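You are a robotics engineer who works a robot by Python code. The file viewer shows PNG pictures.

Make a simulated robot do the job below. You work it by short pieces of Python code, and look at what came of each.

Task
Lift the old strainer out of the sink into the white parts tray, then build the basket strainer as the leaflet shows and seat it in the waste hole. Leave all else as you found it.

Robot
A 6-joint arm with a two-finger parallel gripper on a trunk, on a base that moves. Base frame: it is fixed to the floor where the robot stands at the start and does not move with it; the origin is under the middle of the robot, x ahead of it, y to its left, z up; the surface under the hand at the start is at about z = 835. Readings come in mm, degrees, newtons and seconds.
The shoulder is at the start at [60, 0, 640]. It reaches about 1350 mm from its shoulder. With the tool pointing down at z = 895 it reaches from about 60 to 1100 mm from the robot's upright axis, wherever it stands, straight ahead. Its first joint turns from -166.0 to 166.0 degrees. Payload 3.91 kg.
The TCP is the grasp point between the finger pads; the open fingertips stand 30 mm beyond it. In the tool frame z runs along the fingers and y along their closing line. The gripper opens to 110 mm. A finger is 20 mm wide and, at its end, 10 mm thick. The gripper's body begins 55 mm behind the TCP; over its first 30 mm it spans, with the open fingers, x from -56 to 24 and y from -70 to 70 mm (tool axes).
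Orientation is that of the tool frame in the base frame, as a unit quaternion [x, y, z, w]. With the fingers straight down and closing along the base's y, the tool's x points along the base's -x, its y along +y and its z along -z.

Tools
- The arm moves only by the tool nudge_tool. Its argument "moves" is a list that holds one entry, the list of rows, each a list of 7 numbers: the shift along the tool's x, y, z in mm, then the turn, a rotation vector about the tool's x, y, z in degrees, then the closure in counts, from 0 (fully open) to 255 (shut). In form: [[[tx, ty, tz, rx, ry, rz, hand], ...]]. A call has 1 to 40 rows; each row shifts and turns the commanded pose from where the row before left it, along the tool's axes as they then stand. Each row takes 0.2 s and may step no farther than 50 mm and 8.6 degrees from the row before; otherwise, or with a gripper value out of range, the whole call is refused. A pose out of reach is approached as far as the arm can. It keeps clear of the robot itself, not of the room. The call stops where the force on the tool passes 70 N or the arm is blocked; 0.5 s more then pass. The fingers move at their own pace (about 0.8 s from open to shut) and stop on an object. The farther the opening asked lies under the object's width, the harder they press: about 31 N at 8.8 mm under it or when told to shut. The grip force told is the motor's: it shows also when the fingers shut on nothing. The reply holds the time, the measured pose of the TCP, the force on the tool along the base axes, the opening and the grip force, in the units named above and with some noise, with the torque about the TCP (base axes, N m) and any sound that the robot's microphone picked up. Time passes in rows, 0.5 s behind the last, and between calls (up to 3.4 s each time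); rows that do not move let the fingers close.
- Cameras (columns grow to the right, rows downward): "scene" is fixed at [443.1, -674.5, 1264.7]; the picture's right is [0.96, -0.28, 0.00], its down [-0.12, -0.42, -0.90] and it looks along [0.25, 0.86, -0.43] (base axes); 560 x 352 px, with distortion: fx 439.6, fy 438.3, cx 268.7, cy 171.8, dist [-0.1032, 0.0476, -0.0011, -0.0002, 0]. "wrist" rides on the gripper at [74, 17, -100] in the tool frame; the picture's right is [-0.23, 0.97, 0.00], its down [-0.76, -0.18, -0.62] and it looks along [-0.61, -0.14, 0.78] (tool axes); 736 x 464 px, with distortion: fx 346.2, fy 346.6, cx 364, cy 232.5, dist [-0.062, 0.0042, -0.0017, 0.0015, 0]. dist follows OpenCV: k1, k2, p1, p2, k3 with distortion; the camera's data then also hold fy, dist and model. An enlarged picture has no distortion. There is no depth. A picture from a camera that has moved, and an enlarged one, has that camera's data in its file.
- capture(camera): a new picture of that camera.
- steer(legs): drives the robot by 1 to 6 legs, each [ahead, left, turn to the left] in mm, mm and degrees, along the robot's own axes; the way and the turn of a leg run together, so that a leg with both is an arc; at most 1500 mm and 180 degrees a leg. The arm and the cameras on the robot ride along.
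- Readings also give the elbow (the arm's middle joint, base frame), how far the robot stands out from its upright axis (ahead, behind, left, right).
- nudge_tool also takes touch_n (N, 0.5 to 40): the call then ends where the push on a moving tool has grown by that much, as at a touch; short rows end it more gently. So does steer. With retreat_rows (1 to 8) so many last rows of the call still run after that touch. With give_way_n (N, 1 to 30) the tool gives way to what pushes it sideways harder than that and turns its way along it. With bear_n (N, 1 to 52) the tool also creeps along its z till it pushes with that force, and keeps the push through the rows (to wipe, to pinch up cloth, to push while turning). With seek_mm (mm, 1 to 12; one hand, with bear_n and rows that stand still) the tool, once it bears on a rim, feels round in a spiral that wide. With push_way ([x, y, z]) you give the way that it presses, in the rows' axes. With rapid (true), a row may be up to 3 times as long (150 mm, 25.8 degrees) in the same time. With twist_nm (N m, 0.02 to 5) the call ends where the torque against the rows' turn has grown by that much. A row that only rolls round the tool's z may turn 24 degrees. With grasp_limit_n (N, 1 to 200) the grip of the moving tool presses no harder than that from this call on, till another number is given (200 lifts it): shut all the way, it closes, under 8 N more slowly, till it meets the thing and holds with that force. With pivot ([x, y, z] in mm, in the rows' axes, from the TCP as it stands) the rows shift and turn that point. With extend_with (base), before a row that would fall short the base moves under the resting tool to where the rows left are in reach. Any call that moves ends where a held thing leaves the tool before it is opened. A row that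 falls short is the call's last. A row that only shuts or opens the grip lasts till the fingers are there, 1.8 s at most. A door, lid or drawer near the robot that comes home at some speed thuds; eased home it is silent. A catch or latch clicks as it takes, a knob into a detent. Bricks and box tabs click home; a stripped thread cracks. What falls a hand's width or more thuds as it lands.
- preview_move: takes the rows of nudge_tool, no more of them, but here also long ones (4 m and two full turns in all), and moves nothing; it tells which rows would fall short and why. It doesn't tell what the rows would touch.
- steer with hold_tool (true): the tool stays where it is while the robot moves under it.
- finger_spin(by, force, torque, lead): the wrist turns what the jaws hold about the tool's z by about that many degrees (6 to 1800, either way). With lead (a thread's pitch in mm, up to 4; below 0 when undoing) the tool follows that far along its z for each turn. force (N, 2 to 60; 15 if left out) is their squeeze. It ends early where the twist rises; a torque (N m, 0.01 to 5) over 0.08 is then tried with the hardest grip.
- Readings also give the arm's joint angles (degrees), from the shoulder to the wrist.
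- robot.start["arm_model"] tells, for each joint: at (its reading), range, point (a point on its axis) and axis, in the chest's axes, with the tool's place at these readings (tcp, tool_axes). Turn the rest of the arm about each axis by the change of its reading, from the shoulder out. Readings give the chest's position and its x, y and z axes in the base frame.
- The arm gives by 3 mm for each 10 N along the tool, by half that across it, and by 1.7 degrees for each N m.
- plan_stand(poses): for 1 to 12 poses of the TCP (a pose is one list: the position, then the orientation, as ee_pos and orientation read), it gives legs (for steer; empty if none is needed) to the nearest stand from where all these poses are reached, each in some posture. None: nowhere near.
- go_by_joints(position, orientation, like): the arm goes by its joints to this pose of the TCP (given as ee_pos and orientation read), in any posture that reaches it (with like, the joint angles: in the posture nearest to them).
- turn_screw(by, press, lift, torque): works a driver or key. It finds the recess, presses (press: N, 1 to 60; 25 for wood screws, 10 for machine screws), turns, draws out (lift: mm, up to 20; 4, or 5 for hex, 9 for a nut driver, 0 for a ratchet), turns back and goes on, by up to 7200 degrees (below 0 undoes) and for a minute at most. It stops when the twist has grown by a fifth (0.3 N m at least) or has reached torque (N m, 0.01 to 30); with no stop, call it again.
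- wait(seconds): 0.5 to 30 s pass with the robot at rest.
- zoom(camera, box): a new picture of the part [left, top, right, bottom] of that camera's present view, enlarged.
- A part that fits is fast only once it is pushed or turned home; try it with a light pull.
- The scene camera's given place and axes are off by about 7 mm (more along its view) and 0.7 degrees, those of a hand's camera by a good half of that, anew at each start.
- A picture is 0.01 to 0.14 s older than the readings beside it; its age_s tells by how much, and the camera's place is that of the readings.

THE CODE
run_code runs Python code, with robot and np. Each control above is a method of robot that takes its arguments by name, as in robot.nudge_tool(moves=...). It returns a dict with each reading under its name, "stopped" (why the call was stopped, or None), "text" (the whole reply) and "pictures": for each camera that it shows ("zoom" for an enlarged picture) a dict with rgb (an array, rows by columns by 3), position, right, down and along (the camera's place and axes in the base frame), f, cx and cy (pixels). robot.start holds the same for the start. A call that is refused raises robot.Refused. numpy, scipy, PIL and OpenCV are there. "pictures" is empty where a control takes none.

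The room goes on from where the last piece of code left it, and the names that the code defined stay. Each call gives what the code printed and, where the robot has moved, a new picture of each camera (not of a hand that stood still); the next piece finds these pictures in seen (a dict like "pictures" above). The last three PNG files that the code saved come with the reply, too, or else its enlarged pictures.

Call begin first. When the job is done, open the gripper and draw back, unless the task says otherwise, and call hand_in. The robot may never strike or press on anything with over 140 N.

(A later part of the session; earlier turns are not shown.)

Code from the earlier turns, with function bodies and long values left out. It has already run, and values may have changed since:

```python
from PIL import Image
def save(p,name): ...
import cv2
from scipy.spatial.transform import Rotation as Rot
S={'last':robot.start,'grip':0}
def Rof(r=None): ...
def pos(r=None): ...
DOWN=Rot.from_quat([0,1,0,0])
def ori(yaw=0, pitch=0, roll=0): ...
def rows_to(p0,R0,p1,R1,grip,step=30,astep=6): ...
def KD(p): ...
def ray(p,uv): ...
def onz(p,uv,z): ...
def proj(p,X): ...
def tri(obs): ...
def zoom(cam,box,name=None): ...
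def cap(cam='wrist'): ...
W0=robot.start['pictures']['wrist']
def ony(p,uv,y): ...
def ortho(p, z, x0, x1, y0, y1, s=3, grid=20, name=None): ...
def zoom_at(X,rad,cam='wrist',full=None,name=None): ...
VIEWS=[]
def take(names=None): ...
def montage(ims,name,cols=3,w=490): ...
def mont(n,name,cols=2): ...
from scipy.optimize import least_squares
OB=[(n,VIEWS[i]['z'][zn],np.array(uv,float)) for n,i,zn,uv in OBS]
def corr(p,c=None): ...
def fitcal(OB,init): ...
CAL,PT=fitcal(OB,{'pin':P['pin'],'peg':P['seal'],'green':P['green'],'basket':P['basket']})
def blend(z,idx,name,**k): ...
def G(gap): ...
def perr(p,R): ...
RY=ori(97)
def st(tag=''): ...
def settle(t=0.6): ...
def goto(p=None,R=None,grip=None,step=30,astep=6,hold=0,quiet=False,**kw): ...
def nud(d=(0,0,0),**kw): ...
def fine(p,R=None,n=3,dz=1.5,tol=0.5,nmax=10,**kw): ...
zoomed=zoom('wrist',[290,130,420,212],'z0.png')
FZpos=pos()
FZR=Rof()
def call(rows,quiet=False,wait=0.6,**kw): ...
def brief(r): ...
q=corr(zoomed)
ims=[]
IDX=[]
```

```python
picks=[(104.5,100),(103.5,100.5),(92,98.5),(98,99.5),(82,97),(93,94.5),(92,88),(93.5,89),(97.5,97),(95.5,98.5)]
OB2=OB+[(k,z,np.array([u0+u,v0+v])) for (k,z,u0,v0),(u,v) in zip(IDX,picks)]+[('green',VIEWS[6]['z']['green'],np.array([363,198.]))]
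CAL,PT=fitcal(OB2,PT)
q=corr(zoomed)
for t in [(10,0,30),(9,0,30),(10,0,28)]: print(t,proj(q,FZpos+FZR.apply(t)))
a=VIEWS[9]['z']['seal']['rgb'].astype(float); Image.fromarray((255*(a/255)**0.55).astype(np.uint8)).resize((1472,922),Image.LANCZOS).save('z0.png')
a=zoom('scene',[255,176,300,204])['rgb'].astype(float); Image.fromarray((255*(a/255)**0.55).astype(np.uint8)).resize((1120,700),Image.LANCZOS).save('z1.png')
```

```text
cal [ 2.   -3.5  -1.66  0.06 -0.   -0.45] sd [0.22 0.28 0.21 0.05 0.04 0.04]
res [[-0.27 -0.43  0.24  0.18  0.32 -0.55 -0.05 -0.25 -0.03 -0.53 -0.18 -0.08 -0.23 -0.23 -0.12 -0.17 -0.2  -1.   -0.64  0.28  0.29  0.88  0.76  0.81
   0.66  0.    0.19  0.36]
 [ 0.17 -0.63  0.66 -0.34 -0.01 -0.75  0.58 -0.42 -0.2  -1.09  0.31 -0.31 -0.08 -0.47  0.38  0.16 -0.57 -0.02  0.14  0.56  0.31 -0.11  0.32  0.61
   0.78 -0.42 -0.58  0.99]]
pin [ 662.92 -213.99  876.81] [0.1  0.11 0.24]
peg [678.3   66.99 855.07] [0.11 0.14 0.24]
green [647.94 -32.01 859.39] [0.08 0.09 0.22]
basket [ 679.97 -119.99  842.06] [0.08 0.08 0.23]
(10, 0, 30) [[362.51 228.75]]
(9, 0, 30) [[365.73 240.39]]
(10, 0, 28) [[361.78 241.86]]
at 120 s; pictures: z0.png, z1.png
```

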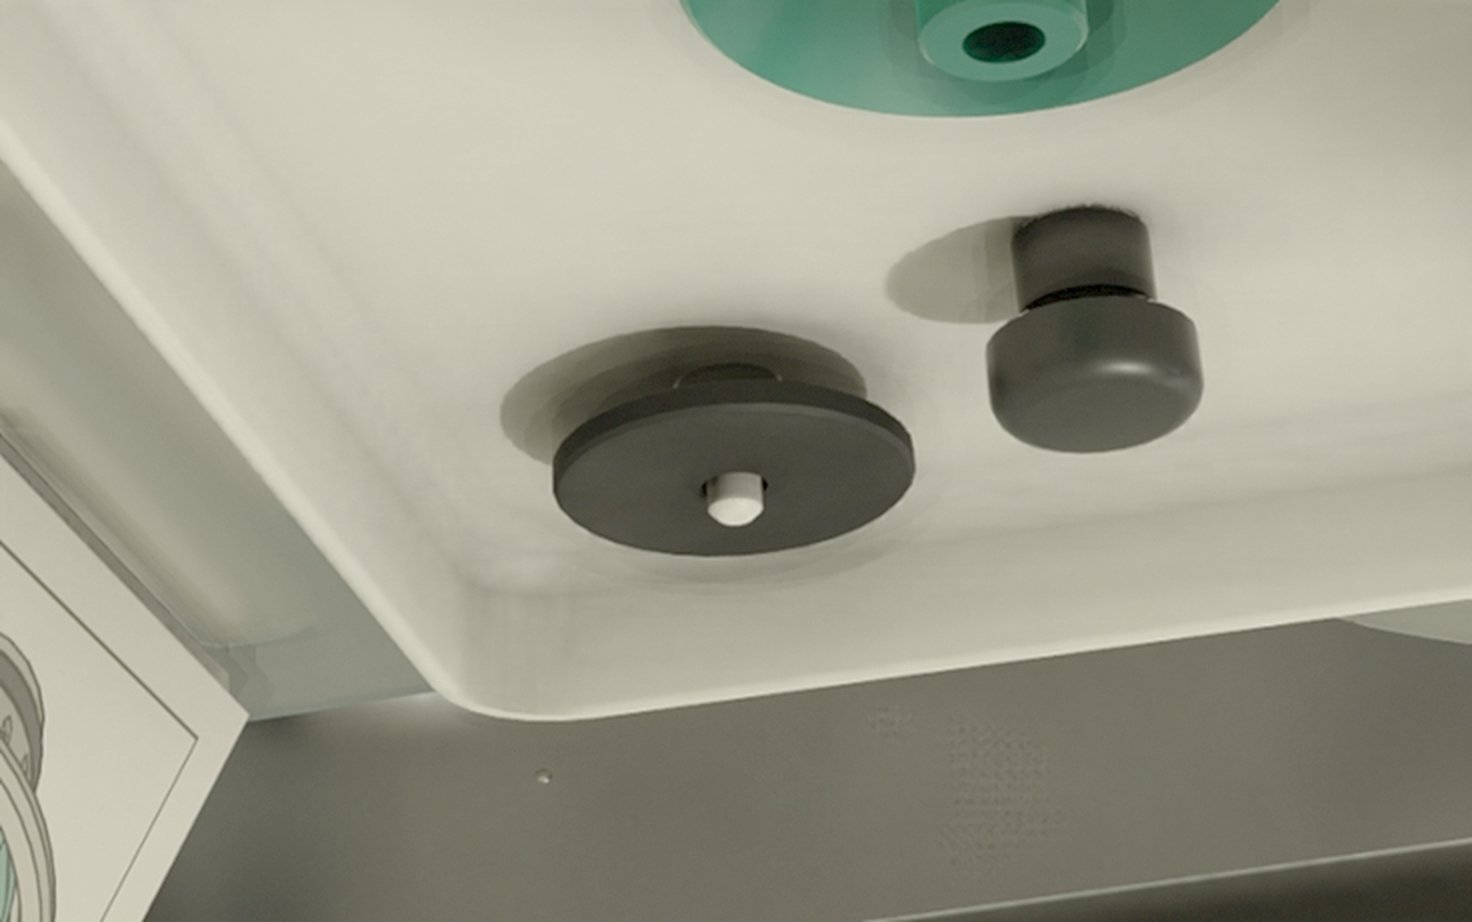

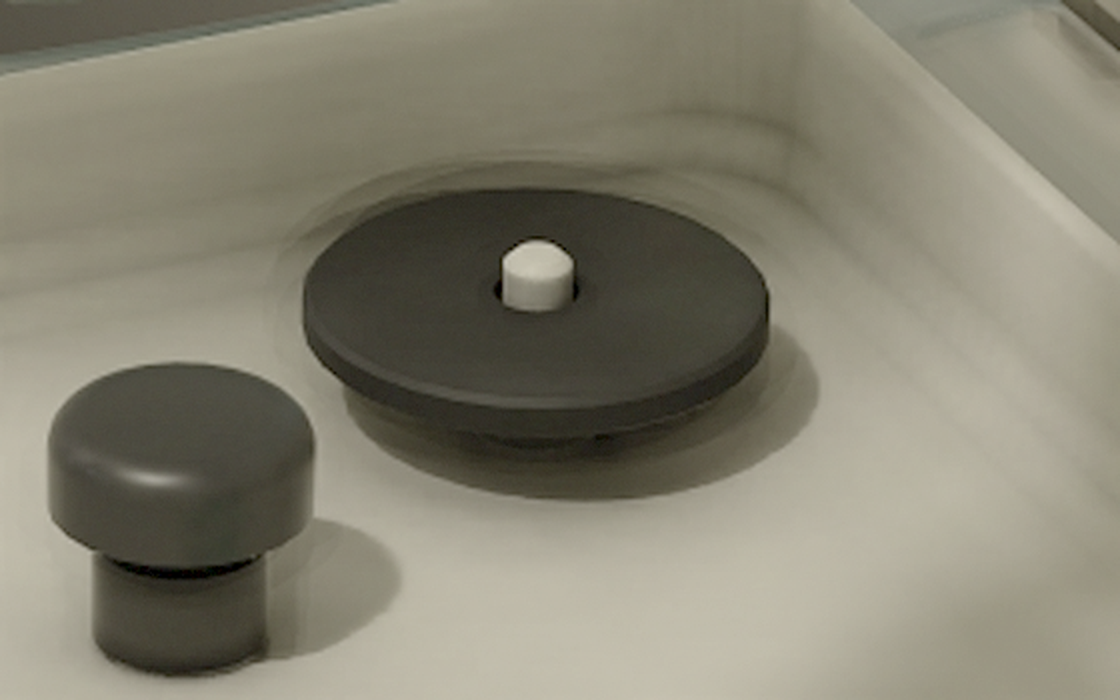

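```python
def corr(p,c=None):
    c=CAL if c is None else c
    M=np.stack([p['right'],p['down'],p['along']],1)
    U,_,Vt=np.linalg.svd(M);M=U@Vt
    q=dict(p); q['position']=np.array(p['position'])+M@c[:3]
    M2=M@Rot.from_rotvec(np.radians(c[3:6])).as_matrix()
    q['right'],q['down'],q['along']=M2.T
    if len(c)>6:
        q['f']=p['f']*(1+c[6]/100); q['fy']=p.get('fy',p['f'])*(1+c[7]/100)
    if len(c)>8:
        # fixed tilt of the arm's frame against the world
        Rw=Rot.from_rotvec(np.radians([c[8],c[9],c[10]]))
        for k in('right','down','along'): q[k]=Rw.apply(q[k])
    return q
def fitcal(OB,init,pri):
    names=list(init);m=len(pri)
    def res(x):
        out=[]
        for n,p,uv in OB:
            q=corr(p,x[:m]);X=x[m+3*names.index(n):][:3]
            out+=list((proj(q,X)[0]-uv)/p['f']*((X-q['position'])@q['along']))
        return np.r_[np.array(out)/0.2,x[:m]/pri]
    s=least_squares(res,np.r_[np.zeros(m),np.concatenate([init[n] for n in names])])
    cov=np.linalg.inv(s.jac.T@s.jac)
    rr=(s.fun[:-m]*0.2).reshape(-1,2)
    print('cal',s.x[:m],'\n sd',np.sqrt(np.diag(cov))[:m],'rms',rr.std());print(rr.T)
    pts={n:s.x[m+3*i:m+3+3*i] for i,n in enumerate(names)}
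    print(pts)
    return s.x[:m],pts
c8,p8=fitcal(OB2,PT,np.array([3,3,3,.4,.4,.4,1,1]))
c11,p11=fitcal(OB2,PT,np.array([3,3,3,.4,.4,.4,1,1,.5,.5,.5]))
for v in VIEWS:
    f=v['full']; print(v['R'].inv().apply(f['position']-v['pos']), np.round(v['R'].inv().apply(f['along'])*1000,1), f['age_s'])
```

```text
cal [ 1.99 -3.53  1.23  0.06  0.01 -0.44 -1.24 -1.23] 
 sd [0.22 0.37 0.67 0.07 0.04 0.04 0.27 0.29] rms 0.45794029360717936
[[-0.08 -0.37  0.25  0.05  0.16 -0.52  0.03 -0.29  0.04 -0.54 -0.01 -0.12 -0.07 -0.26 -0.25 -0.22 -0.45 -1.01 -0.65  0.32  0.28  0.91  0.76  0.66
   0.65 -0.01  0.23  0.52]
 [ 0.29 -0.55  0.72 -0.26  0.12 -0.68  0.57 -0.45 -0.11 -0.99  0.25 -0.36  0.09 -0.45  0.43  0.19 -0.73 -0.13  0.22  0.48  0.28 -0.23  0.39  0.64
   0.55 -0.5  -0.42  0.62]]
{'pin': array([ 662.85, -213.92,  877.  ]), 'peg': array([678.25,  66.98, 855.19]), 'green': array([647.96, -31.9 , 859.4 ]), 'basket': array([ 679.96, -119.99,  842.04])}
cal [ 2.2  -1.98  3.32  0.3  -0.15 -0.41 -2.05 -2.6   0.27 -0.52  0.17] 
 sd [0.23 0.43 0.75 0.08 0.06 0.06 0.3  0.34 0.04 0.08 0.06] rms 0.33047374771775145
[[-0.12 -0.33  0.61  0.18  0.26 -0.26  0.02 -0.36  0.16 -0.34 -0.   -0.19  0.28 -0.21  0.01 -0.04 -0.27 -0.66 -0.24  0.51  0.47  0.29  0.19 -0.
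   0.21 -0.45 -0.06  0.37]
 [ 0.1  -0.5   0.27  0.16  0.02 -0.72  0.3  -0.16 -0.29 -0.88 -0.1   0.15  0.01 -0.67  0.1   0.21 -0.01  0.14  0.03  0.28 -0.03 -0.09  0.51  0.36
   0.26 -0.19  0.06  0.68]]
{'pin': array([ 664.76, -212.66,  877.79]), 'peg': array([680.02,  68.16, 856.85]), 'green': array([649.87, -30.66, 860.14]), 'basket': array([ 682.15, -118.54,  842.77])}
[ 72.43  16.35 -99.99] [-605.7 -141.   783.1] 0.029
[  72.88   16.97 -100.33] [-608.6 -141.2  780.8] 0.033
[  73.23   17.93 -100.49] [-605.7 -142.8  782.7] 0.027
[  73.73   17.5  -100.77] [-607.3 -140.4  781.9] 0.035
[  73.96   18.31 -100.61] [-605.7 -141.3  783. ] 0.026
[  73.33   17.37 -100.94] [-608.7 -140.2  780.9] 0.019
[ 75.04  17.35 -99.88] [-607.9 -143.2  781.1] 0.036
[  73.1    18.57 -100.95] [-607.2 -143.9  781.4] 0.018
[  75.22   17.51 -101.17] [-606.3 -143.3  782.2] 0.03
[  73.71   15.79 -100.28] [-606.7 -141.1  782.3] 0.016
[  73.97   17.93 -101.36] [-606.5 -143.5  782.1] 0.029
at 120 s; pictures: none, as the robot has not moved
```

```python
CAL=c8[:6]*0+np.array([2.,-3.5,-1.66,0.06,0,-0.45])
def green_c(z):
    a=z['rgb'].astype(int); m=((a[...,1]-a[...,0])>18).astype(np.uint8)
    m=cv2.morphologyEx(m,cv2.MORPH_OPEN,np.ones((3,3)))
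    cs,_=cv2.findContours(m,cv2.RETR_EXTERNAL,cv2.CHAIN_APPROX_NONE); c=max(cs,key=cv2.contourArea)
    return c.reshape(-1,2).astype(float)
def circ2(xy):
    A=np.c_[2*xy,np.ones(len(xy))]; s=np.linalg.lstsq(A,(xy**2).sum(1),rcond=None)[0]
    c=s[:2]; r=np.sqrt(s[2]+c@c); return c,r,np.std(np.linalg.norm(xy-c,axis=1))
goto([655,-25,950],RY,quiet=True)
f=cap(); c=proj(f,PT['green'])[0]; box=[c[0]-100,c[1]-70,c[0]+100,c[1]+56]
log=[];z0=None
for i in range(12):
    call([[0,0,-2,0,0,0,0],[0,0,2,0,0,0,0]] if i%2 else [[0,2,0,0,0,0,0],[0,-2,0,0,0,0,0]],quiet=True,wait=1.0)
    z=zoom('wrist',box); z0=z0 or z
    zz=dict(z0); e=green_c(z); X=onz(corr(zz),e,849); cc,r,sd=circ2(X[:,:2])
    log.append(np.r_[pos(),z['position'],-cc,r])
log=np.array(log); print(log-log.mean(0)); print(log.std(0)); print(np.corrcoef(log[:,[0,3,6]].T),np.corrcoef(log[:,[1,4,7]].T))
save(z,'z0.png')
```

```text
[[-0.99 -0.38 -0.75 -1.24 -0.35  0.23 -1.06 -0.31  0.03]
 [ 0.11  1.12  1.15  0.16 -0.05  0.73  0.31  0.91 -0.11]
 [ 0.31  0.82  0.85  0.56  0.35  0.33 -0.11  0.39  0.02]
 [-0.39  0.22 -0.85  0.26  0.05  0.33 -0.38  0.06  0.01]
 [-0.19  0.42 -1.25  0.46  0.25  0.03 -0.21  0.08  0.06]
 [-0.49 -0.28 -0.75 -1.44 -0.25 -0.27 -0.51 -0.41 -0.  ]
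 [-0.09 -0.08 -1.05 -1.04 -0.05 -0.47 -0.05 -0.33  0.04]
 [ 1.81  0.02  0.65  1.16 -0.85 -0.17  0.96 -0.32  0.03]
 [ 1.91  0.32  0.35  1.26 -0.55 -0.47  1.   -0.08  0.05]
 [-1.29 -1.28  1.05 -0.04 -0.15  0.43 -0.31 -0.11 -0.1 ]
 [-1.19 -0.98  0.75 -0.04  0.25  0.13 -0.28  0.14 -0.06]
 [ 0.51  0.12 -0.15 -0.04  1.35 -0.87  0.65 -0.03  0.02]]
[0.99 0.65 0.86 0.83 0.53 0.44 0.59 0.35 0.05]
[[1.   0.67 0.88]
 [0.67 1.   0.72]
 [0.88 0.72 1.  ]] [[1.   0.11 0.58]
 [0.11 1.   0.3 ]
 [0.58 0.3  1.  ]]
at 142 s; pictures: scene, wrist, z0.png
```

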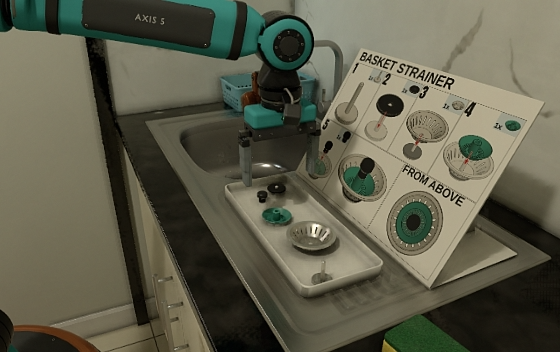

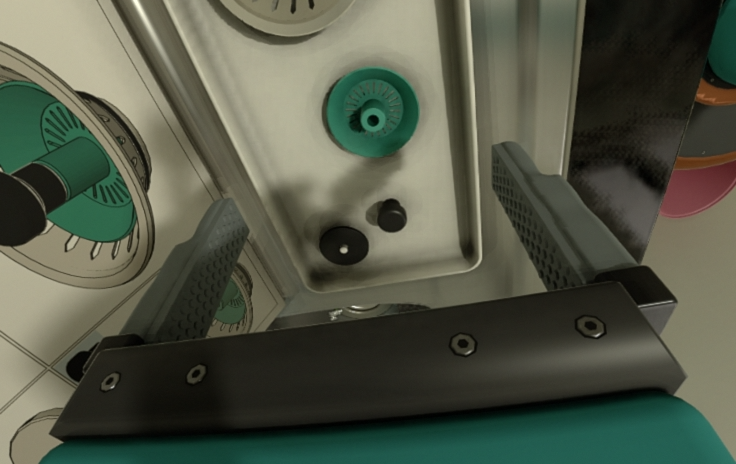

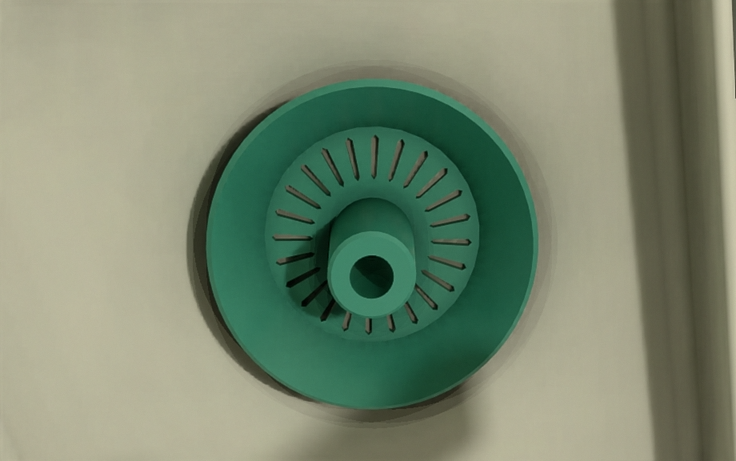

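```python
Ms=np.mean([v['R'].inv().as_matrix()@np.stack([v['full'][k] for k in('right','down','along')],1) for v in VIEWS],0)
U,_,Vt=np.linalg.svd(Ms);Ms=U@Vt
CP=np.mean([v['R'].inv().apply(v['full']['position']-v['pos']) for v in VIEWS],0); print(CP,Ms.T*1000)
CP=np.array([74.,17.2,-100.3])
def tcam(p):
    q=dict(p); q['position']=CP.copy(); q['right'],q['down'],q['along']=Ms.T; return corr(q)
print('cam in tool',tcam(W0)['position'])
def pose_est(p):
    # best guess of the tool pose at a picture: mean of ee reading and camera reading
    M=np.stack([p[k] for k in('right','down','along')],1); R2=Rot.from_matrix(M@Ms.T)
    R=Rot.from_rotvec(0.5*(R2*Rof().inv()).as_rotvec())*Rof()
    return 0.5*(pos()+np.array(p['position'])-R.apply(CP)),R
def wcam(p):
    t,R=pose_est(p); q=tcam(p); q['position']=t+R.apply(q['position'])
    for k in('right','down','along'): q[k]=R.apply(q[k])
    q['t']=t;q['R']=R
    return q
def wz(X,rad,name=None):
    return wcam(zoom_at(X,rad,full=wcam(cap()),name=name))
def ring(c,r,n=72): 
    a=np.linspace(0,2*np.pi,n,endpoint=False); return np.array(c,float)+r*np.stack([np.cos(a),np.sin(a),0*a],1)
def draw(p,items,name,gamma=1,scale=1):
    im=(255*(p['rgb']/255.)**gamma).astype(np.uint8).copy()
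    if scale!=1: im=cv2.resize(im,None,fx=scale,fy=scale,interpolation=cv2.INTER_CUBIC)
    for X in items:
        for u,v in (proj(p,X)+0.5)*scale-0.5: cv2.circle(im,(int(round(u)),int(round(v))),1,(255,0,0),-1)
    Image.fromarray(im).save(name)
goto([665,-120,960],RY,grip=G(24),quiet=True)
goto([663,-214,950],quiet=True)
goto([663,-214,915])
z=wz([662.9,-214,866],25)
draw(z,[ring([662.9,-214,876.8],2,12),ring([662.9,-214,842.5],15.3,36),ring([662.9,-214,842.5],3,12)],'z0.png')
```

```text
[  73.69   17.42 -100.61] [[-227.59  973.76    0.16]
 [-761.47 -177.88 -623.32]
 [-606.93 -141.98  781.97]]
cam in tool [ 77.22  20.01 -99.42]
pos [ 663.  -215.8  915.2] ypr [97.13 -0.32 -0.02] F [1.4, -0.2, -0.4] gap 24.0 gf 0.0  ['mean force: [0.13, 0.35, 0.13]']
at 148 s; pictures: scene, wrist, z0.png
```

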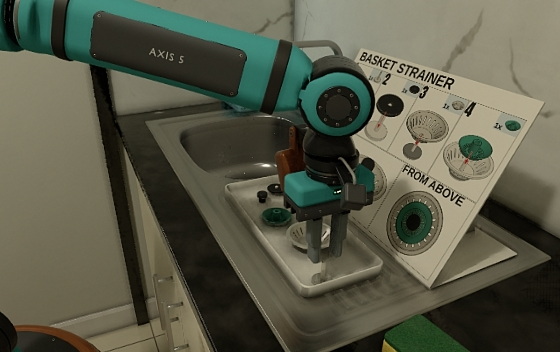

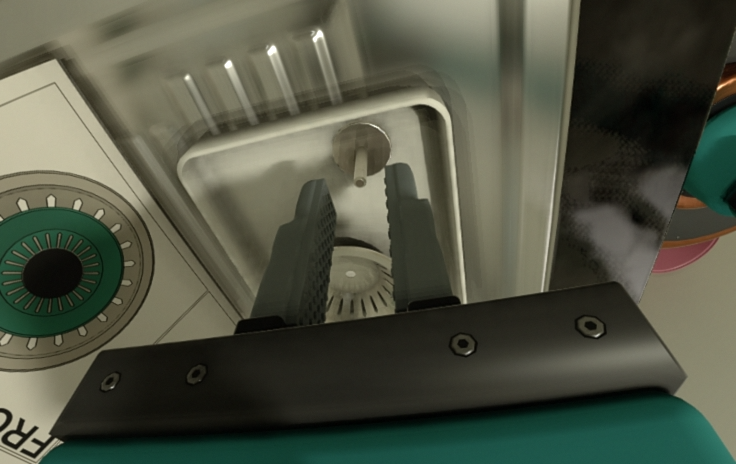

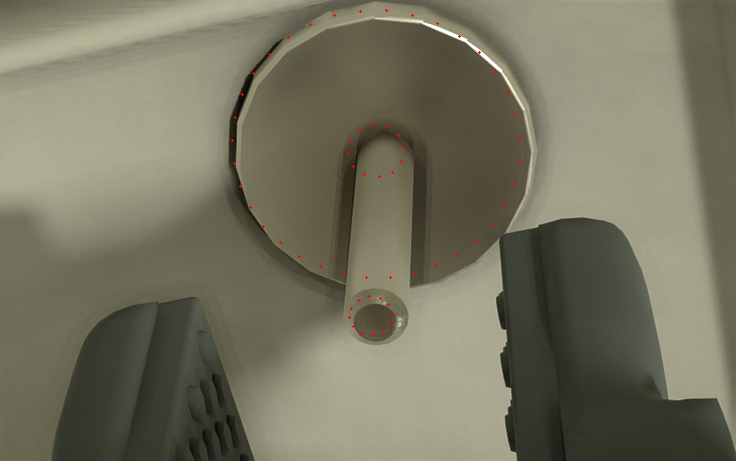

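```python
X=onz(z,(375,322),876.8); print(X, z['R'].inv().apply(X-z['t']))
goto([X[0],X[1],889],step=8,touch_n=3)
def grip(g,limit=None,**kw):
    if limit: kw['grasp_limit_n']=limit
    return call([[0,0,0,0,0,0,int(g)]],**kw)
grip(255,15); ZPIN=pos()[2]
nud((0,0,45),step=10)
z=wz(pos()+[0,0,-40],30,'z0.png')
```

```text
[ 662.57 -213.28  876.8 ] [-1.47 -0.61 39.02]
pos [ 663.1 -213.5  888.9] ypr [97.13 -0.32 -0.02] F [0.1, 0.3, 1.2] gap 24.0 gf 0.1  ['mean force: [0.04, -0.09, -0.33]']
pos [ 662.5 -213.   889.6] ypr [97.06 -0.42  0.22] F [1.0, -0.4, 1.5] gap 4.9 gf 16.3  ['mean force: [0.03, -0.16, 0.52]', 'mean force: [0.18, 1.03, 0.83]']
pos [ 663.1 -213.2  934.3] ypr [97.06 -0.42  0.22] F [0.4, -0.6, -0.9] gap 4.9 gf 16.1  ['mean force: [0.03, -0.24, -0.25]']
at 155 s; pictures: scene, wrist, z0.png
```

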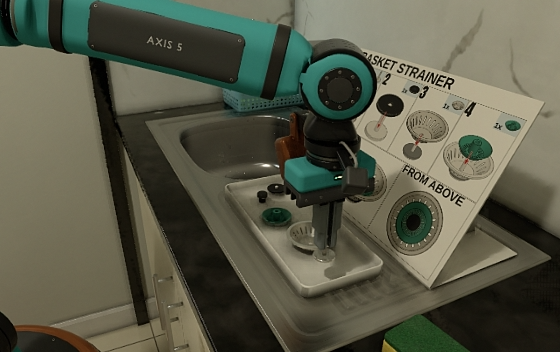

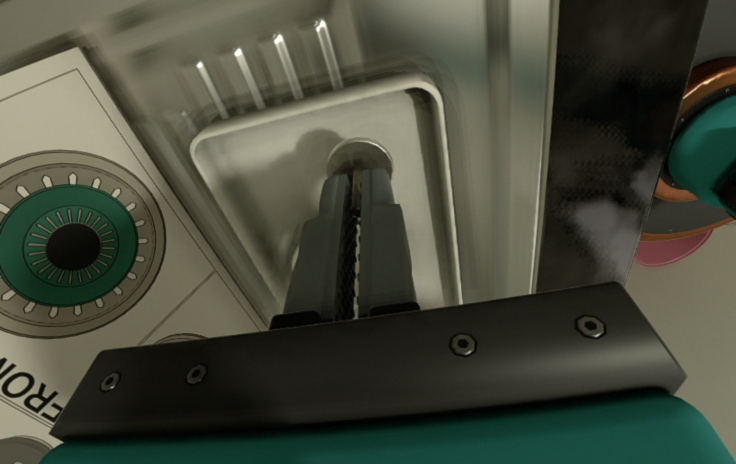

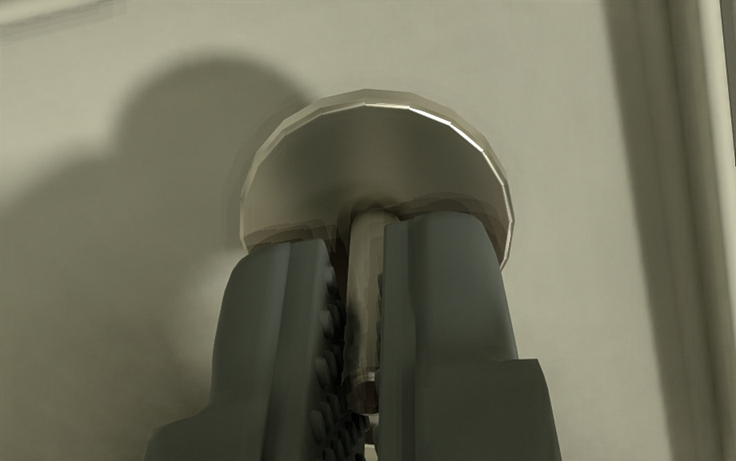

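```python
goto([688,8,935],step=20)
goto([688,8,895],step=10,quiet=True)
goto([688,8,886],step=1,touch_n=2)
grip(G(24))
nud((0,0,28),step=8)
z=wz([688,8,862],30,'z0.png')
```

```text
pos [687.7   8.1 935.8] ypr [97.13 -0.26  0.23] F [0.6, -0.1, -0.7] gap 4.9 gf 16.5  ['mean force: [-0.18, 0.39, -0.3]']
pos [686.4   8.4 888.2] ypr [97.13 -0.26  0.23] F [-0.2, -0.7, 0.3] gap 4.9 gf 16.1 STOP stopped in row 9: the force on the tool changed by as much as was asked; the commanded pos ['mean force: [0.07, -0.24, 0.44]']
pos [686.4   8.8 888. ] ypr [97.13 -0.27  0.39] F [-0.2, 0.0, 0.7] gap 24.0 gf 0.0  ['mean force: [0.03, -0.3, 0.58]', 'mean force: [-0.24, 0.07, -0.12]']
pos [688.2   8.4 917.3] ypr [97.13 -0.27  0.39] F [-0.3, 0.4, 0.8] gap 24.0 gf 0.1  ['mean force: [0.0, 0.08, 0.03]']
at 166 s; pictures: scene, wrist, z0.png
```

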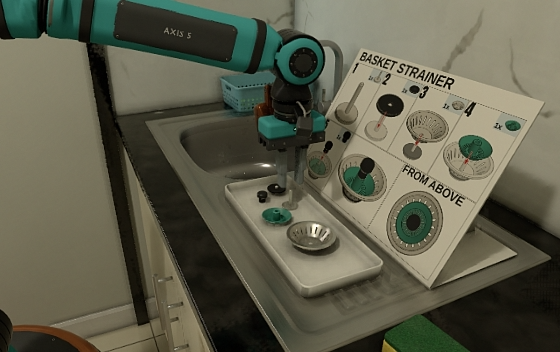

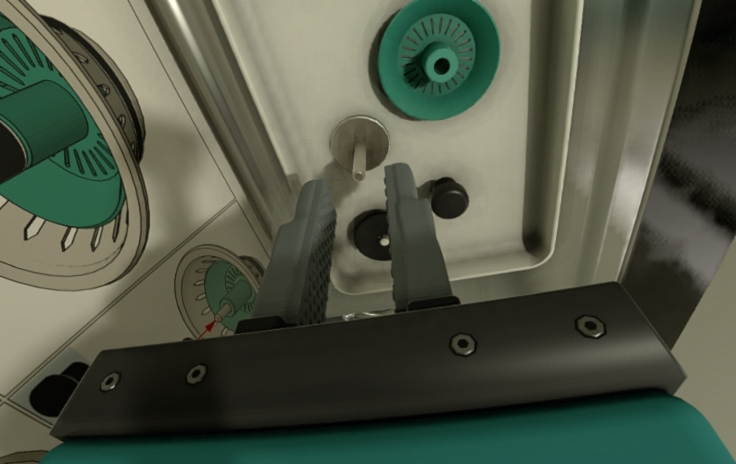

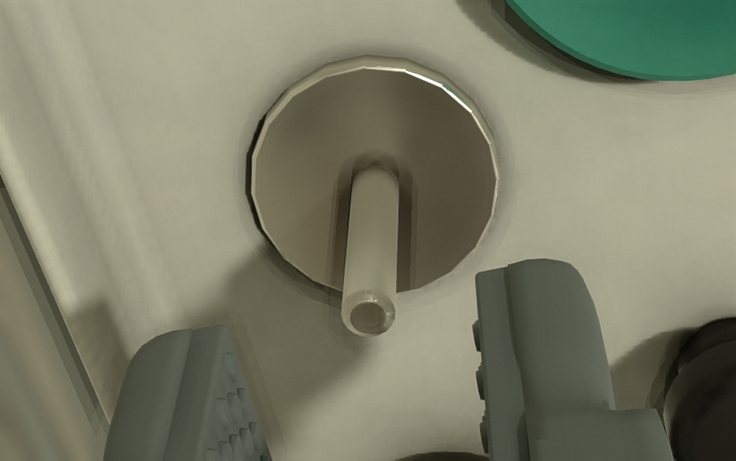

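```python
goto([670,10,980],quiet=True)
goto([650,350,980],quiet=True)
goto([650,355,850],grip=0,step=20,touch_n=10)
D0=np.array([705,363,645.])
ZA=wz(D0,62,'z0.png')
```

```text
pos [648.7 355.8 847.9] ypr [97.06 -0.01  0.16] F [-0.2, -0.3, -1.6] gap 110.2 gf 0.0  ['mean force: [-0.06, -0.29, 0.05]']
at 178 s; pictures: scene, wrist, z0.png
```

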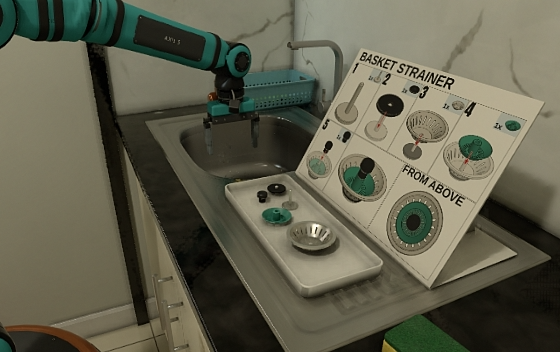

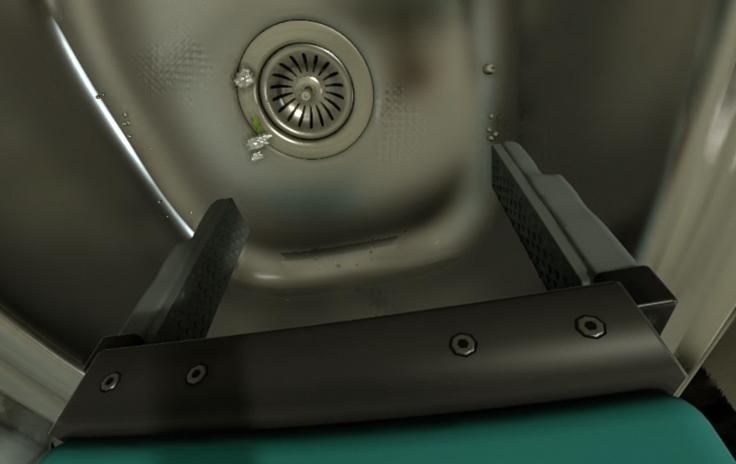

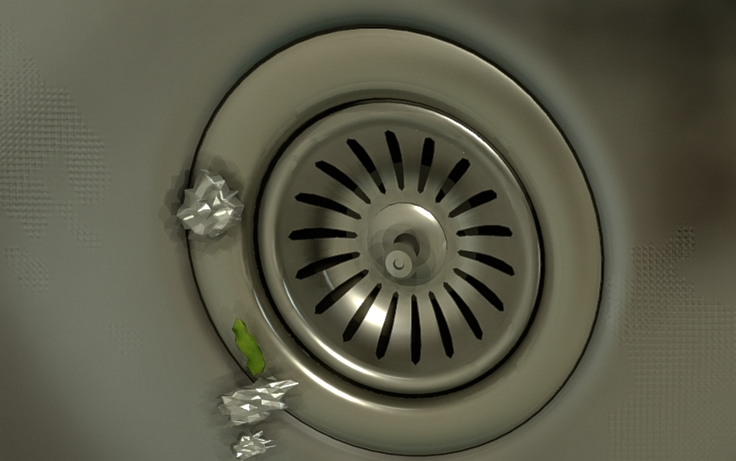

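```python
goto([655,340,770],step=15,touch_n=8,quiet=True)
goto([690,300,745],step=15,touch_n=8)
ZB=wz(D0,50,'z0.png'); FB=wcam(cap())
goto([705,390,745],step=15,touch_n=8)
ZC=wz(D0,50,'z1.png'); FC=wcam(cap())
```

```text
pos [689.6 301.3 745.2] ypr [97.06 -0.01  0.16] F [0.5, -0.6, 0.3] gap 110.2 gf 0.1  ['mean force: [0.33, 0.29, -0.14]']
pos [703.9 390.3 746.1] ypr [97.06 -0.01  0.16] F [-1.0, 0.7, 0.1] gap 110.2 gf 0.0  ['mean force: [0.27, 0.1, -0.11]']
at 191 s; pictures: scene, wrist, z0.png, z1.png
```

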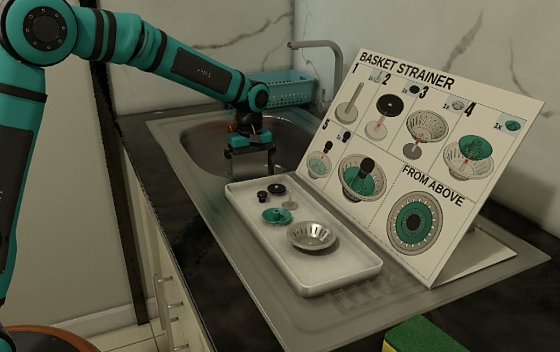

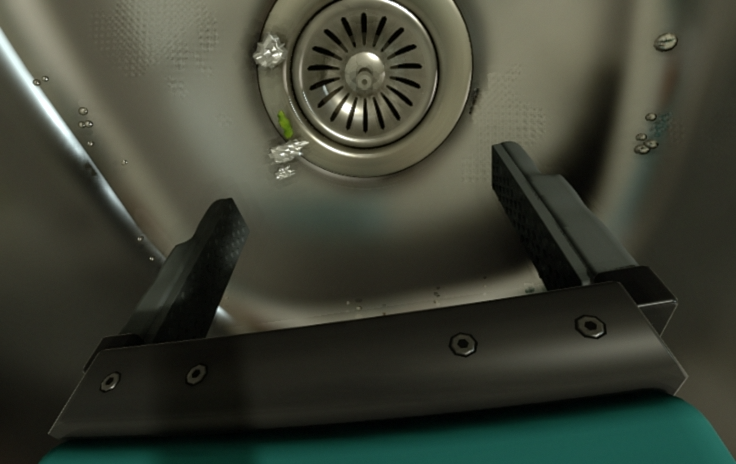

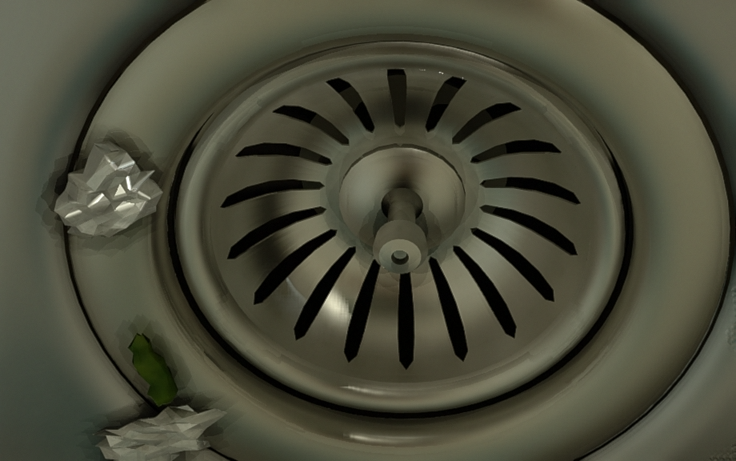

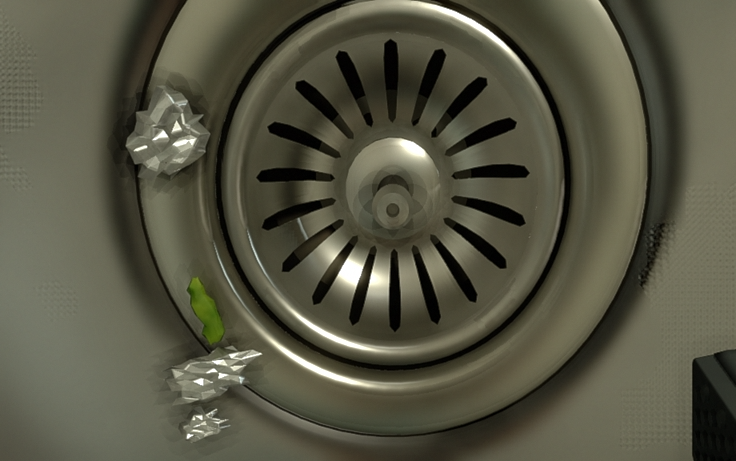

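```python
top,e=tri([(ZA,(398,264)),(ZB,(400,257)),(ZC,(392.5,210))]);print('top',top,e)
print('base',tri([(ZB,(402,204)),(ZC,(392,186))]))
print('slot outer',tri([(ZB,(406,369)),(ZC,(394,332))]), tri([(ZB,(222,206)),(ZC,(257,175))]),tri([(ZB,(579,203)),(ZC,(528,171))]))
print('slot inner',tri([(ZB,(405,272)),(ZC,(394,250))]),tri([(ZB,(323,185)),(ZC,(334,178))]))
def fit3(obs,c0,r0):
    def res(x):
        return np.concatenate([np.linalg.norm(onz(p,uv,x[2]).reshape(-1,3)[:,:2]-x[:2],axis=1)-x[3] for p,uv in obs])
    s=least_squares(res,np.r_[c0,r0]); return s.x,s.fun.std()
print('rim',fit3([(ZB,[(179,235),(624,232),(400,411),(400,43),(250,361),(560,355)]),(ZC,[(223,185),(564,185),(393,364),(393,-1),(275,314),(515,310)]),(ZA,[(259,232),(540,260),(412,393),(385,103)])],top,40))
print('flange',fit3([(ZC,[(137,190),(649,170),(395,436),(600,330),(160,305)]),(ZA,[(188,250),(603,270),(370,26),(430,456)]),(ZB,[(65,245),(728,250),(115,75)])],top,57))
print('head',np.linalg.norm(onz(ZB,(373,247),top[2]-2)-onz(ZB,(427,247),top[2]-2)),'neck',np.linalg.norm(onz(ZB,(388,212),top[2]-12)-onz(ZB,(416,212),top[2]-12)),'floor',np.linalg.norm(onz(ZB,(340,200),top[2]-16)-onz(ZB,(465,200),top[2]-16)))
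for n,a,b in [('foil1',(108,190),(168,135)),('foil2',(160,438),(210,376)),('leaf',(153,370),(206,312))]: print(n,tri([(ZB,a),(ZC,b)]))
```

```text
top [700.07 363.62 642.35] [0.717006382360661, 0.3159390112202868, 0.565258726675131]
base (array([700.12, 362.56, 626.92]), [0.0641504323916533, 0.06415043239116744])
slot outer (array([703.16, 398.2 , 632.49]), [0.13680231291297762, 0.1368023129130517]) (array([732.08, 355.26, 633.94]), [0.08722651326722673, 0.08722651326716041]) (array([667.35, 360.6 , 634.5 ]), [0.22446065659848569, 0.2244606565986007])
slot inner (array([701.21, 378.1 , 627.2 ]), [0.13985968535037344, 0.13985968535051913]) (array([715.02, 360.54, 621.2 ]), [0.21804063633930337, 0.21804063633891285])
rim (array([700.03, 363.91, 638.19,  40.6 ]), np.float64(0.4840224549449681))
flange (array([700.44, 363.76, 646.19,  59.05]), np.float64(1.1077502973705735))
head 9.735511201580037 neck 5.195708238639129 floor 23.477077769492357
foil1 (array([747.98, 342.85, 645.46]), [0.06331976780497546, 0.06331976780508876])
foil2 (array([752.11, 400.2 , 645.58]), [0.20011605076046546, 0.20011605076032313])
leaf (array([749.33, 383.08, 645.37]), [0.0948815746580813, 0.09488157465829188])
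at 191 s; pictures: none, as the robot has not moved
```

```python
goto([700.1,363.5,690],grip=G(21),step=15,touch_n=6)
z=wz(top,22,'z0.png'); draw(z,[ring(top,3.5,12)],'z0.png',gamma=0.7)
```

```text
pos [699.1 363.2 689. ] ypr [97.13 -0.02  0.32] F [0.2, 0.3, -0.5] gap 21.1 gf 0.0  ['mean force: [0.19, 0.36, -0.28]']
at 195 s; pictures: scene, wrist, z0.png
```

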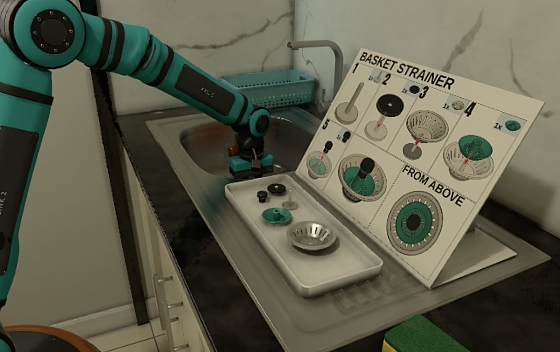

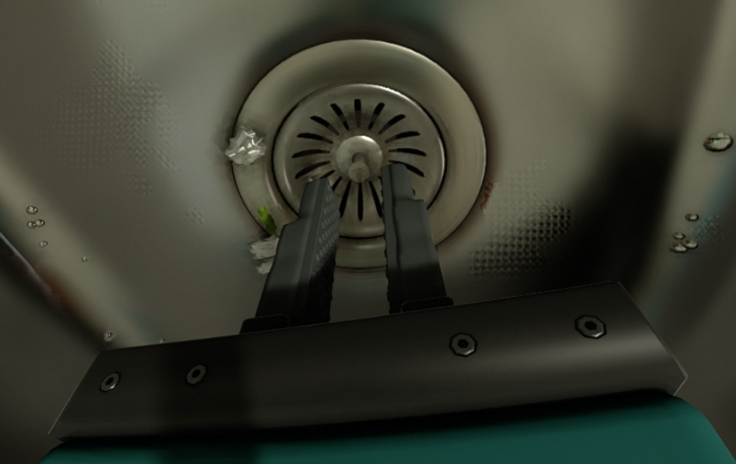

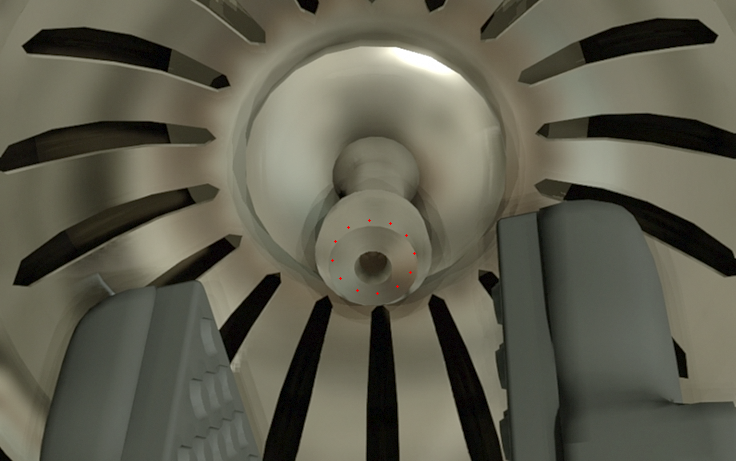

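```python
goto([700.1,363.8,668],step=6,touch_n=3,quiet=True)
goto([700.1,363.8,661.5],step=1,touch_n=2)
grip(255,25); ZOLD=pos()[2]
nud((0,0,12),step=2,touch_n=15)
nud((0,0,30),step=5,touch_n=15)
```

```text
pos [701.2 363.4 660.5] ypr [97.13 -0.01  0.16] F [-0.1, 0.0, 0.2] gap 21.1 gf 0.1  ['mean force: [-0.01, 0.0, -0.17]']
pos [701.2 361.4 661.4] ypr [97.06 -0.26  0.23] F [0.7, -0.8, 0.2] gap 8.8 gf 23.5  ['mean force: [0.09, 0.01, 0.27]', 'mean force: [0.11, 0.16, -0.03]']
pos [700.8 363.3 672.1] ypr [97.06 -0.26  0.23] F [-0.5, -0.1, -0.4] gap 8.8 gf 23.1  ['mean force: [-0.14, -0.27, -0.13]']
pos [701.7 362.7 703.9] ypr [97.06 -0.26  0.23] F [0.1, 0.6, -0.4] gap 8.8 gf 23.3  ['mean force: [0.01, -0.03, -0.3]']
at 205 s; pictures: scene, wrist
```

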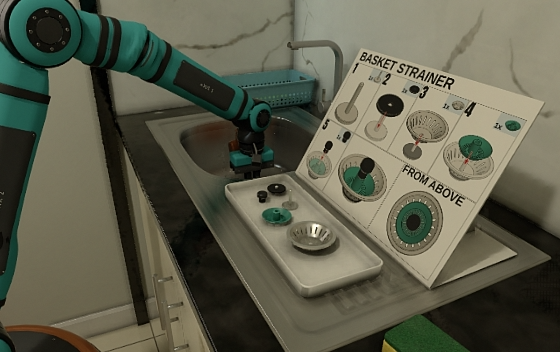

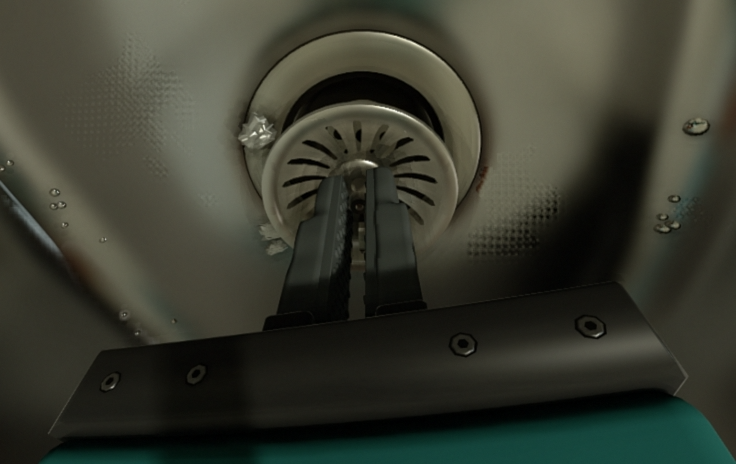

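```python
goto([700,363,750],step=12,quiet=True)
goto([690,405,770],step=12,quiet=True)
ZD=wz([700,363.8,635],50); draw(ZD,[],'z0.png',gamma=0.6)
goto([650,380,790],step=12,quiet=True)
ZE=wz([700,363.8,635],50); draw(ZE,[],'z1.png',gamma=0.6)
goto([645,360,990],step=18,quiet=True)
goto([650,100,1000],step=20,quiet=True)
goto([660,-190,1000],step=20)
zs=zoom_at(pos()+[0,0,-35],60,cam='scene',name='z2.png')
```

```text
pos [ 658.9 -189.6  999.6] ypr [97.13 -0.5   0.13] F [-0.1, 0.0, 0.4] gap 8.7 gf 23.0  ['mean force: [0.63, -0.08, -0.15]']
at 224 s; pictures: scene, wrist, z0.png, z1.png, z2.png
```

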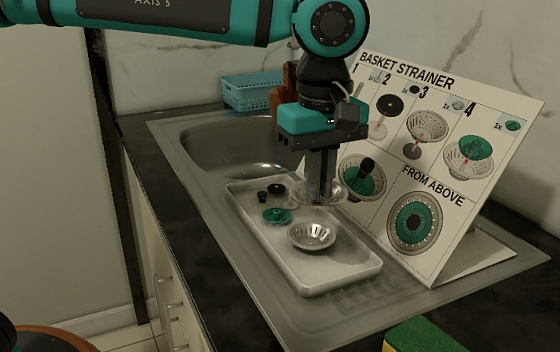

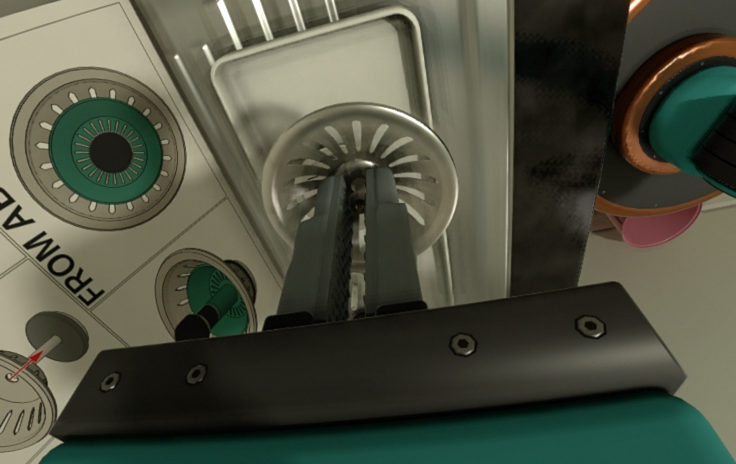

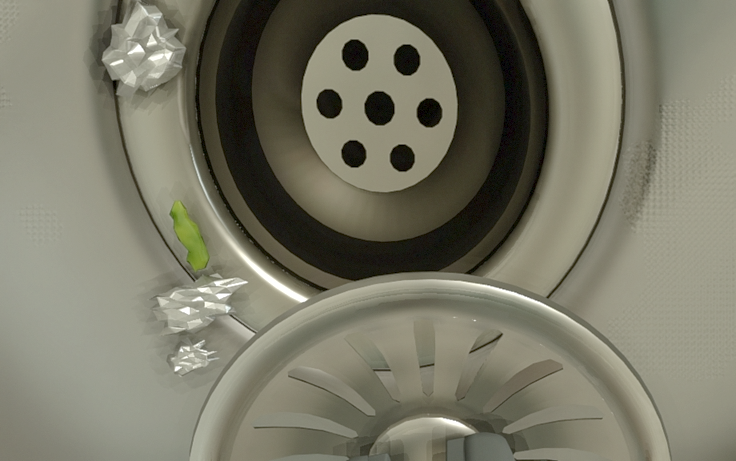

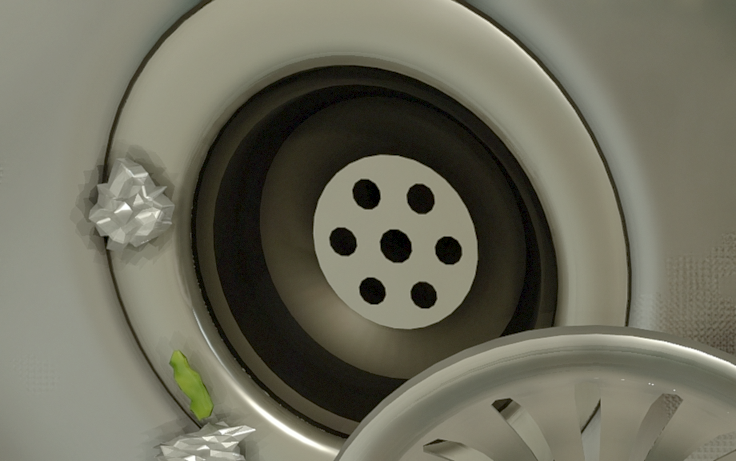

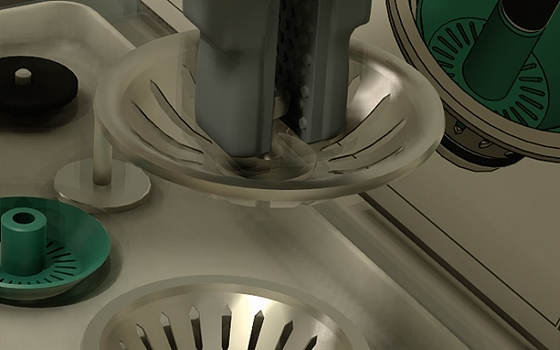

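```python
print('hole floor',tri([(ZD,(379.5,108)),(ZE,(396,246))]))
goto([630,-220,1060],ori(97,35),step=15,astep=4)
zs=zoom_at(pos()+Rof().apply([0,0,35]),60,cam='scene',name='z2.png')
```

```text
hole floor (array([699.29, 363.4 , 615.2 ]), [0.3320717985185898, 0.3320717985186114])
pos [ 629.3 -218.5 1060.4] ypr [97.11 34.78  0.19] F [0.8, -0.2, -0.4] gap 8.7 gf 22.8  ['mean force: [0.1, 0.09, -0.5]']
at 227 s; pictures: scene, wrist, z2.png
```

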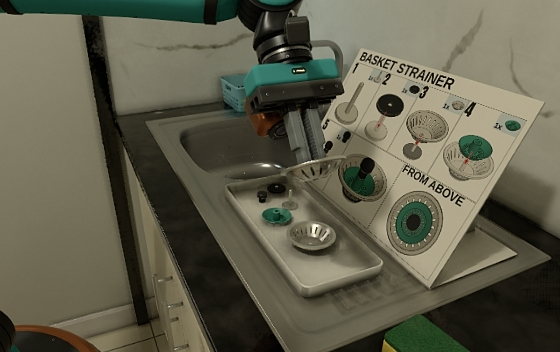

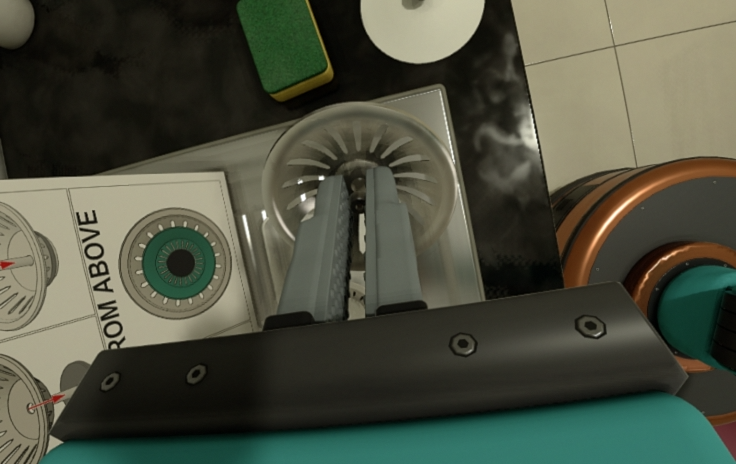

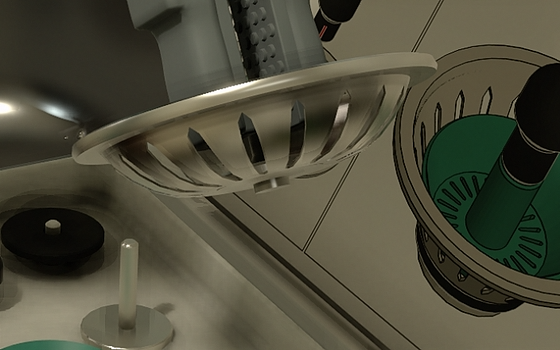

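```python
goto([660,-190,1000],RY,step=15,astep=4,quiet=True)
def ortho2(p,z,x0,x1,y0,y1,s,circles):
    im=ortho(p,z,x0,x1,y0,y1,s=s)
    for cx,cy,r in circles:
        for X in ring([cx,cy,0],r,60): cv2.circle(im,(int(round((y1-X[1])*s)),int(round((x1-X[0])*s))),1,(0,80,255),-1)
    return im
cs=[(662,-198,40.6),(680,-120,40.5)]
ims=[ortho2(corr(VIEWS[i]['full']),858,605,765,-255,-75,4,cs) for i in (2,4,8,3)]
Image.fromarray(np.vstack([np.hstack(ims[:2]),np.hstack(ims[2:])])).save('z0.png')
```

```text
at 230 s; pictures: scene, wrist, z0.png
```

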